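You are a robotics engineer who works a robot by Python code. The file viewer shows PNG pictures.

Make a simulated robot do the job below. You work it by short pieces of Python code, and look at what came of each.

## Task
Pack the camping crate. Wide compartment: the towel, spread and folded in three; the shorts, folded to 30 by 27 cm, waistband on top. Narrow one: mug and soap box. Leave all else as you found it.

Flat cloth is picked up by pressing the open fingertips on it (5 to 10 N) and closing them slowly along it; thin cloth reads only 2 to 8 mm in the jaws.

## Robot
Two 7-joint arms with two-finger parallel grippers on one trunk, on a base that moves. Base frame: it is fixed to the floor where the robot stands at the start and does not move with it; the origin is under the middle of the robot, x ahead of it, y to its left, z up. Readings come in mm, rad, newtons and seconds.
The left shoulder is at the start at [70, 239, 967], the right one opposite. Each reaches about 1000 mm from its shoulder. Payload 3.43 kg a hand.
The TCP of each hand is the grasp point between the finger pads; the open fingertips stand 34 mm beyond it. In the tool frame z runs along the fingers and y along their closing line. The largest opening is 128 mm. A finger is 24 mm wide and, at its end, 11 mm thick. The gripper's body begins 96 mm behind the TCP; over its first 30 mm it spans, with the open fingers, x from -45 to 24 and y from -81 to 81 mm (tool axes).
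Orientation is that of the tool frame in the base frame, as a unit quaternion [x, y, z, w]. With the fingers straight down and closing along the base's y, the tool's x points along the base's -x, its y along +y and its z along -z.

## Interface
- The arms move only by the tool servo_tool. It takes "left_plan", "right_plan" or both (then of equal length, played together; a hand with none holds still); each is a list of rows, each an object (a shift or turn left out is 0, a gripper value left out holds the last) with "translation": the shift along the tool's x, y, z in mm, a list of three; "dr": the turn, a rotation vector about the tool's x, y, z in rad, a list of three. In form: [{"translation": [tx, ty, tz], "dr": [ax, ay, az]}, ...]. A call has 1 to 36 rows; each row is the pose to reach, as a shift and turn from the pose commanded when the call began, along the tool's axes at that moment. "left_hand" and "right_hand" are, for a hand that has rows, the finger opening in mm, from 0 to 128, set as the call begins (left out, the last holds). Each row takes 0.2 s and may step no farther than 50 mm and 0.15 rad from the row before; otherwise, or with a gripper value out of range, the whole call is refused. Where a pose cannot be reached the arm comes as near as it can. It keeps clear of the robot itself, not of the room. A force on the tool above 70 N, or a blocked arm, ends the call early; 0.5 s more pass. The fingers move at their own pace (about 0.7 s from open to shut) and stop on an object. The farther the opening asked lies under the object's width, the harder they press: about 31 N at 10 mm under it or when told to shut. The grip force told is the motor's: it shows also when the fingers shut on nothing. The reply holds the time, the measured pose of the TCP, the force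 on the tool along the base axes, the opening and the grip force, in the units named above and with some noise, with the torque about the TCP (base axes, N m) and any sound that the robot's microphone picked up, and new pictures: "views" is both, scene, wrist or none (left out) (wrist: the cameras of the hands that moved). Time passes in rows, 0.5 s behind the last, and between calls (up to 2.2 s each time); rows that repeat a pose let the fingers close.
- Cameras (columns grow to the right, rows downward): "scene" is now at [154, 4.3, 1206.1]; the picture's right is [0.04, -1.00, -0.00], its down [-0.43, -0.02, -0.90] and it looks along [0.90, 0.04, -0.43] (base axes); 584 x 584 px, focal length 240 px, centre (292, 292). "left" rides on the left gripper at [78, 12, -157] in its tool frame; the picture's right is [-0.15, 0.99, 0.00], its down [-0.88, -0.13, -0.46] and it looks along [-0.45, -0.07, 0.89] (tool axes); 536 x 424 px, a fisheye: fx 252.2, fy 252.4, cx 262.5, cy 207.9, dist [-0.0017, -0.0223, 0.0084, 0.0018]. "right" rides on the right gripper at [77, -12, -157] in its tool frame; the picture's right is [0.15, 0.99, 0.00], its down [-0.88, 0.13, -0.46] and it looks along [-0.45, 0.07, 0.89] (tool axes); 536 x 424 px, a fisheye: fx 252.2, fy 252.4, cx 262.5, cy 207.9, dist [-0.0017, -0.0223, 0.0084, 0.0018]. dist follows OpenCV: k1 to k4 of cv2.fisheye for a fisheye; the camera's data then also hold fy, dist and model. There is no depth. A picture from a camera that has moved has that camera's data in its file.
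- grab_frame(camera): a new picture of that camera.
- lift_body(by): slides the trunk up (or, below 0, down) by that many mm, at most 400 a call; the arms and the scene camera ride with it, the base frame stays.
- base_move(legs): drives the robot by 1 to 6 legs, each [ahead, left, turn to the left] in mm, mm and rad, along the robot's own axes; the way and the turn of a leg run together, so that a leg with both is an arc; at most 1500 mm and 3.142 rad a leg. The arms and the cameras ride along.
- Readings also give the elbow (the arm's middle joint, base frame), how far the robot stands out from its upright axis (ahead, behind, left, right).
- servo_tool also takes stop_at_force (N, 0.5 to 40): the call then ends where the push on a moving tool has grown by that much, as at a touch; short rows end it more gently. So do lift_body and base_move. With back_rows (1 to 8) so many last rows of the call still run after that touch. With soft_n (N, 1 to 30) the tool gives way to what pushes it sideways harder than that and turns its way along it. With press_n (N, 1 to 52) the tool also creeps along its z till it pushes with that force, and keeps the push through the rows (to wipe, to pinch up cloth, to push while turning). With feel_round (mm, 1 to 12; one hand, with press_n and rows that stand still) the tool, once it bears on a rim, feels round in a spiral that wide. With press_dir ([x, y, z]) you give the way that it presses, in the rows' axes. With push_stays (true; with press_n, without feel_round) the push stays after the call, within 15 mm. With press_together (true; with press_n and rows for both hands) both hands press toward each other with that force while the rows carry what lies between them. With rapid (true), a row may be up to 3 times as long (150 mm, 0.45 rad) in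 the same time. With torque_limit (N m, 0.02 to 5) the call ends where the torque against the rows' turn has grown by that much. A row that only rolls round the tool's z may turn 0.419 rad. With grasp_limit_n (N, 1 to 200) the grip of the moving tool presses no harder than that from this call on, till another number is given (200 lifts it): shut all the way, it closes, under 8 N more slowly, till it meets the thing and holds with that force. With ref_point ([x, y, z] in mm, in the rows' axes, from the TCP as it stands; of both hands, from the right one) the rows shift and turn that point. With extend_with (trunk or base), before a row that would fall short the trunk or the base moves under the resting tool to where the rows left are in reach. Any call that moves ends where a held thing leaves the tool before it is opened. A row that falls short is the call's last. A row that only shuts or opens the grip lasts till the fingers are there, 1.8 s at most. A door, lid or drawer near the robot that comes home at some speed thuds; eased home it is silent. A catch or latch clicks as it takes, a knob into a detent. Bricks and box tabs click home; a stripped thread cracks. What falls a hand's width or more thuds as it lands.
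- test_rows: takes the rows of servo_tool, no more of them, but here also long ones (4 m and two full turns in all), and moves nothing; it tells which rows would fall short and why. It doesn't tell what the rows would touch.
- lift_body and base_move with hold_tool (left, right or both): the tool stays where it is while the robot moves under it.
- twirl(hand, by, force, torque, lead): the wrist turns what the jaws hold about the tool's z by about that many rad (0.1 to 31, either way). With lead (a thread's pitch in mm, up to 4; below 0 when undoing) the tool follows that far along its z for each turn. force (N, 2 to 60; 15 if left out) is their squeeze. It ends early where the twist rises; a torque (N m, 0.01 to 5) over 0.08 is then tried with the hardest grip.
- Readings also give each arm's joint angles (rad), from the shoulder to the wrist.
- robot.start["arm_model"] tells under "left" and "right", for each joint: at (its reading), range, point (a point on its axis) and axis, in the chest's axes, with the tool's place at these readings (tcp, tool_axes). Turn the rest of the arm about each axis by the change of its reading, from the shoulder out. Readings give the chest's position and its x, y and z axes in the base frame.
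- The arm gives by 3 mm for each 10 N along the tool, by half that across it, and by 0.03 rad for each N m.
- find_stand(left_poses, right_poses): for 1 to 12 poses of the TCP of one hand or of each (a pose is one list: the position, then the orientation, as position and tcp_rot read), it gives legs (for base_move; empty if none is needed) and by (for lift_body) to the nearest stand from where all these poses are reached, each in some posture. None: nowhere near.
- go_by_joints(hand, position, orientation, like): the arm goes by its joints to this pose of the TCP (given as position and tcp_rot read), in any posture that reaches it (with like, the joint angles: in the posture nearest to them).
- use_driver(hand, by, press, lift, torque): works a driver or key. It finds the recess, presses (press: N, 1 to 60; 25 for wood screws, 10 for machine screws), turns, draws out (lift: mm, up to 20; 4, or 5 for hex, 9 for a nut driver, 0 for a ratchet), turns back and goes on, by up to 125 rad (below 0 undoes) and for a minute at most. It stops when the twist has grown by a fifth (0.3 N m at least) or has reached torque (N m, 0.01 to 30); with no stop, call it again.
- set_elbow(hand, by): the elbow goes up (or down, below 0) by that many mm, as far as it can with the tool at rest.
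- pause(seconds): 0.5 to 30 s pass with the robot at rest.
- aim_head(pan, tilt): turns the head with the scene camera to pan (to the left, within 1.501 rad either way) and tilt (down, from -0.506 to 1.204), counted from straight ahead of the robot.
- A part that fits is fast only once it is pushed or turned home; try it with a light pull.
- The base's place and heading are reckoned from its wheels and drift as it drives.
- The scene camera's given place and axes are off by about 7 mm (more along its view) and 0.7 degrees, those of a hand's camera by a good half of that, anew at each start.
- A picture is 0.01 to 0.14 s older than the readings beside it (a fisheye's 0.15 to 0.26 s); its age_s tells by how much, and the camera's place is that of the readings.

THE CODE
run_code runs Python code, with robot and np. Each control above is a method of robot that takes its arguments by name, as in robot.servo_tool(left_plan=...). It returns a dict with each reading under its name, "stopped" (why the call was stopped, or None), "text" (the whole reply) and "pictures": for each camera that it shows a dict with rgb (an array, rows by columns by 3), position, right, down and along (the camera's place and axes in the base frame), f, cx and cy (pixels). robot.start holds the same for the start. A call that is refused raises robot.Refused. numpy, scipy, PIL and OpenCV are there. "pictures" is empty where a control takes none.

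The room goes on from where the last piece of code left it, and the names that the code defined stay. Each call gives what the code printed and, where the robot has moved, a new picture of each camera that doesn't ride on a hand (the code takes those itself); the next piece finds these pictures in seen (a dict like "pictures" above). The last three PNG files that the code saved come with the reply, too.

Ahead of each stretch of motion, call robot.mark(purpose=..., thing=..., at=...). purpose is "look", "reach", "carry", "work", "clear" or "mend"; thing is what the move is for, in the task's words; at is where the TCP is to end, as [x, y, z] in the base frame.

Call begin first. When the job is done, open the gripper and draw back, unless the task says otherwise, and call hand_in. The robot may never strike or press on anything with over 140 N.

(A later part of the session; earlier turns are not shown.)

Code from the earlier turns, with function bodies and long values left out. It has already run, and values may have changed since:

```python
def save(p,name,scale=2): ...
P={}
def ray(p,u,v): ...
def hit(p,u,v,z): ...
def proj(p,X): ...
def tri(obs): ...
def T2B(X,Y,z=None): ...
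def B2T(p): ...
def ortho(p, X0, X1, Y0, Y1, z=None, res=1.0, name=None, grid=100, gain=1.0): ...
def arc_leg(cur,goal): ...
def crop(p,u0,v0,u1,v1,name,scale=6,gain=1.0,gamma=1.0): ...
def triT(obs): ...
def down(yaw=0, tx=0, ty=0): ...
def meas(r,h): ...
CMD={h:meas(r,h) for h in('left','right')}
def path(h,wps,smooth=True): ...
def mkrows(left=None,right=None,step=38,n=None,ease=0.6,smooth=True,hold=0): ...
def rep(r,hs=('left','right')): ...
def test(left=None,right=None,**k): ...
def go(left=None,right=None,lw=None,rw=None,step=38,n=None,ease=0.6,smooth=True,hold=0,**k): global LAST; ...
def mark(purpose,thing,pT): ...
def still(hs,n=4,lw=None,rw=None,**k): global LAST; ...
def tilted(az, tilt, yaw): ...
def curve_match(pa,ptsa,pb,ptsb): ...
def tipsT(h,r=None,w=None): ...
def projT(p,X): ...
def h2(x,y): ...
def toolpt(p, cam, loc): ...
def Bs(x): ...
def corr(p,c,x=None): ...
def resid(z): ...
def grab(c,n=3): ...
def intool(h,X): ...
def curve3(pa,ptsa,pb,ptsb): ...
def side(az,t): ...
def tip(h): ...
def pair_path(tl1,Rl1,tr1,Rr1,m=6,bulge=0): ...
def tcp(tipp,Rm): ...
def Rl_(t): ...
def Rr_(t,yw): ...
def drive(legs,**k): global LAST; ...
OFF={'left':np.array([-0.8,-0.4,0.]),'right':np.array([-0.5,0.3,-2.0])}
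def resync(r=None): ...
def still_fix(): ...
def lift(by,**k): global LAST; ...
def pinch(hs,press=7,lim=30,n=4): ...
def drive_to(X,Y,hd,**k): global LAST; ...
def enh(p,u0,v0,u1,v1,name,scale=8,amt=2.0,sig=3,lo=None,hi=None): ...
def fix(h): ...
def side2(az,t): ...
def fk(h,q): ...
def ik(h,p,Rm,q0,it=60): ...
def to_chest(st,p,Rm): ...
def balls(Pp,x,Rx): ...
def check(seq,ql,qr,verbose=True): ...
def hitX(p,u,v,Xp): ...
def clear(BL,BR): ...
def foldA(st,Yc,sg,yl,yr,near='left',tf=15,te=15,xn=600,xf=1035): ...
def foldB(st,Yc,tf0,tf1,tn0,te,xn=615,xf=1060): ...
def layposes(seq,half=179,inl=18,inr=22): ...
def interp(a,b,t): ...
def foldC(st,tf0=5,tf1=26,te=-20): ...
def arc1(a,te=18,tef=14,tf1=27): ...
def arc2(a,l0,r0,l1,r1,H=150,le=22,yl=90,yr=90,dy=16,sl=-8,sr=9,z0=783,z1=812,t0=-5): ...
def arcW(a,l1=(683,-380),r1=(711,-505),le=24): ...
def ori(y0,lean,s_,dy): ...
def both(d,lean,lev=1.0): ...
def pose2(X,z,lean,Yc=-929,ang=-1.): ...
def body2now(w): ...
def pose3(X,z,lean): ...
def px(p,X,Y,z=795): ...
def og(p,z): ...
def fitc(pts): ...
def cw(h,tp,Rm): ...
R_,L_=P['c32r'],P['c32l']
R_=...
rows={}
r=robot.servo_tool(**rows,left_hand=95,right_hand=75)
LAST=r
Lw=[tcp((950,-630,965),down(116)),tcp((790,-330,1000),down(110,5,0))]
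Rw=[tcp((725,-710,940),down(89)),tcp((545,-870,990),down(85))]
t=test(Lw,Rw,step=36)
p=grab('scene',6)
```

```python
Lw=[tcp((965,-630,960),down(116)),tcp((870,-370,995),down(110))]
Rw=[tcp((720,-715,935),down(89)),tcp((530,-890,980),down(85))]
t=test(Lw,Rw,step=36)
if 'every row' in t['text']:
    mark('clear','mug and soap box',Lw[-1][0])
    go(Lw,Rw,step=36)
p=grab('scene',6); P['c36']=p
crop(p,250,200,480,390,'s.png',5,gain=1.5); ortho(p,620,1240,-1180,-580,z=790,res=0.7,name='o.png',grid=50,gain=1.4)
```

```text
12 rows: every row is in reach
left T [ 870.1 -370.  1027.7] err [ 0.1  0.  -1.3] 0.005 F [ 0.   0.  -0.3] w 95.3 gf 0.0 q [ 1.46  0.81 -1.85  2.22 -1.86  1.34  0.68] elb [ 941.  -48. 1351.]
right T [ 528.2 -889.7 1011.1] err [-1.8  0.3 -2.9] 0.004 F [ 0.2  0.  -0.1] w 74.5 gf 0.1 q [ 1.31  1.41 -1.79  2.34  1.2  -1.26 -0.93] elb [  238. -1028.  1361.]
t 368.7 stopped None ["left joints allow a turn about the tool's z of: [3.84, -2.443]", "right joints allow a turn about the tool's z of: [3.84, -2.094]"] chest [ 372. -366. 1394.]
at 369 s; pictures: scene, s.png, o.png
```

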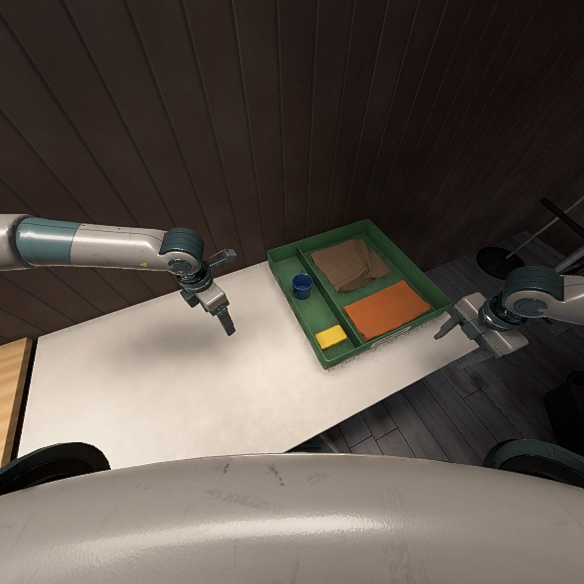

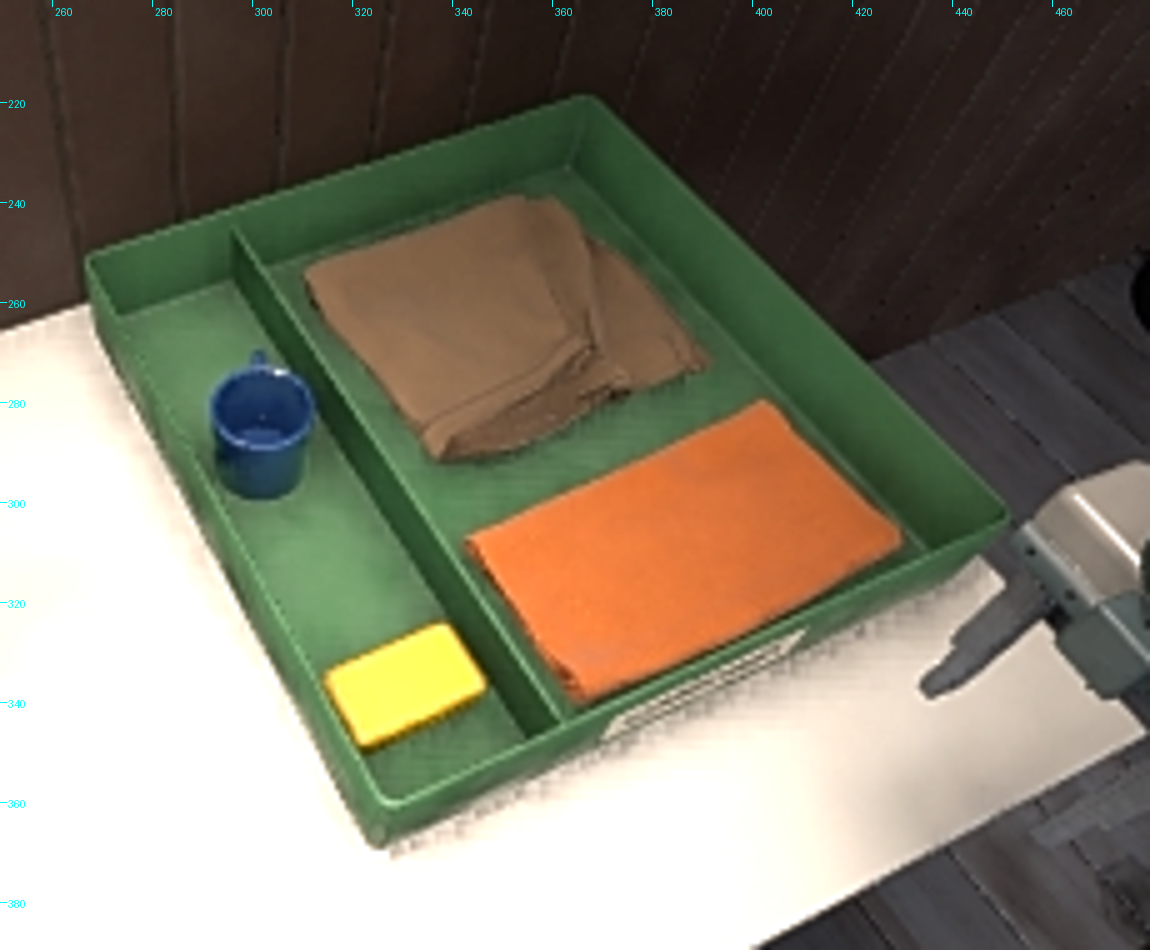

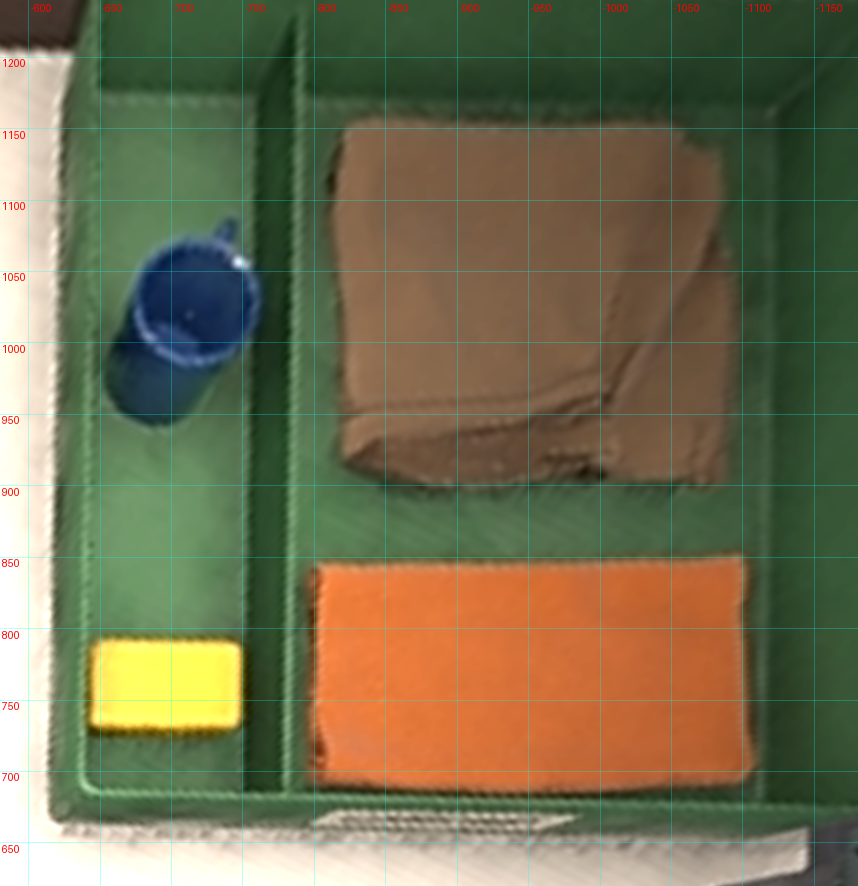

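Request:
hand_in()

```text
Handed in.
```

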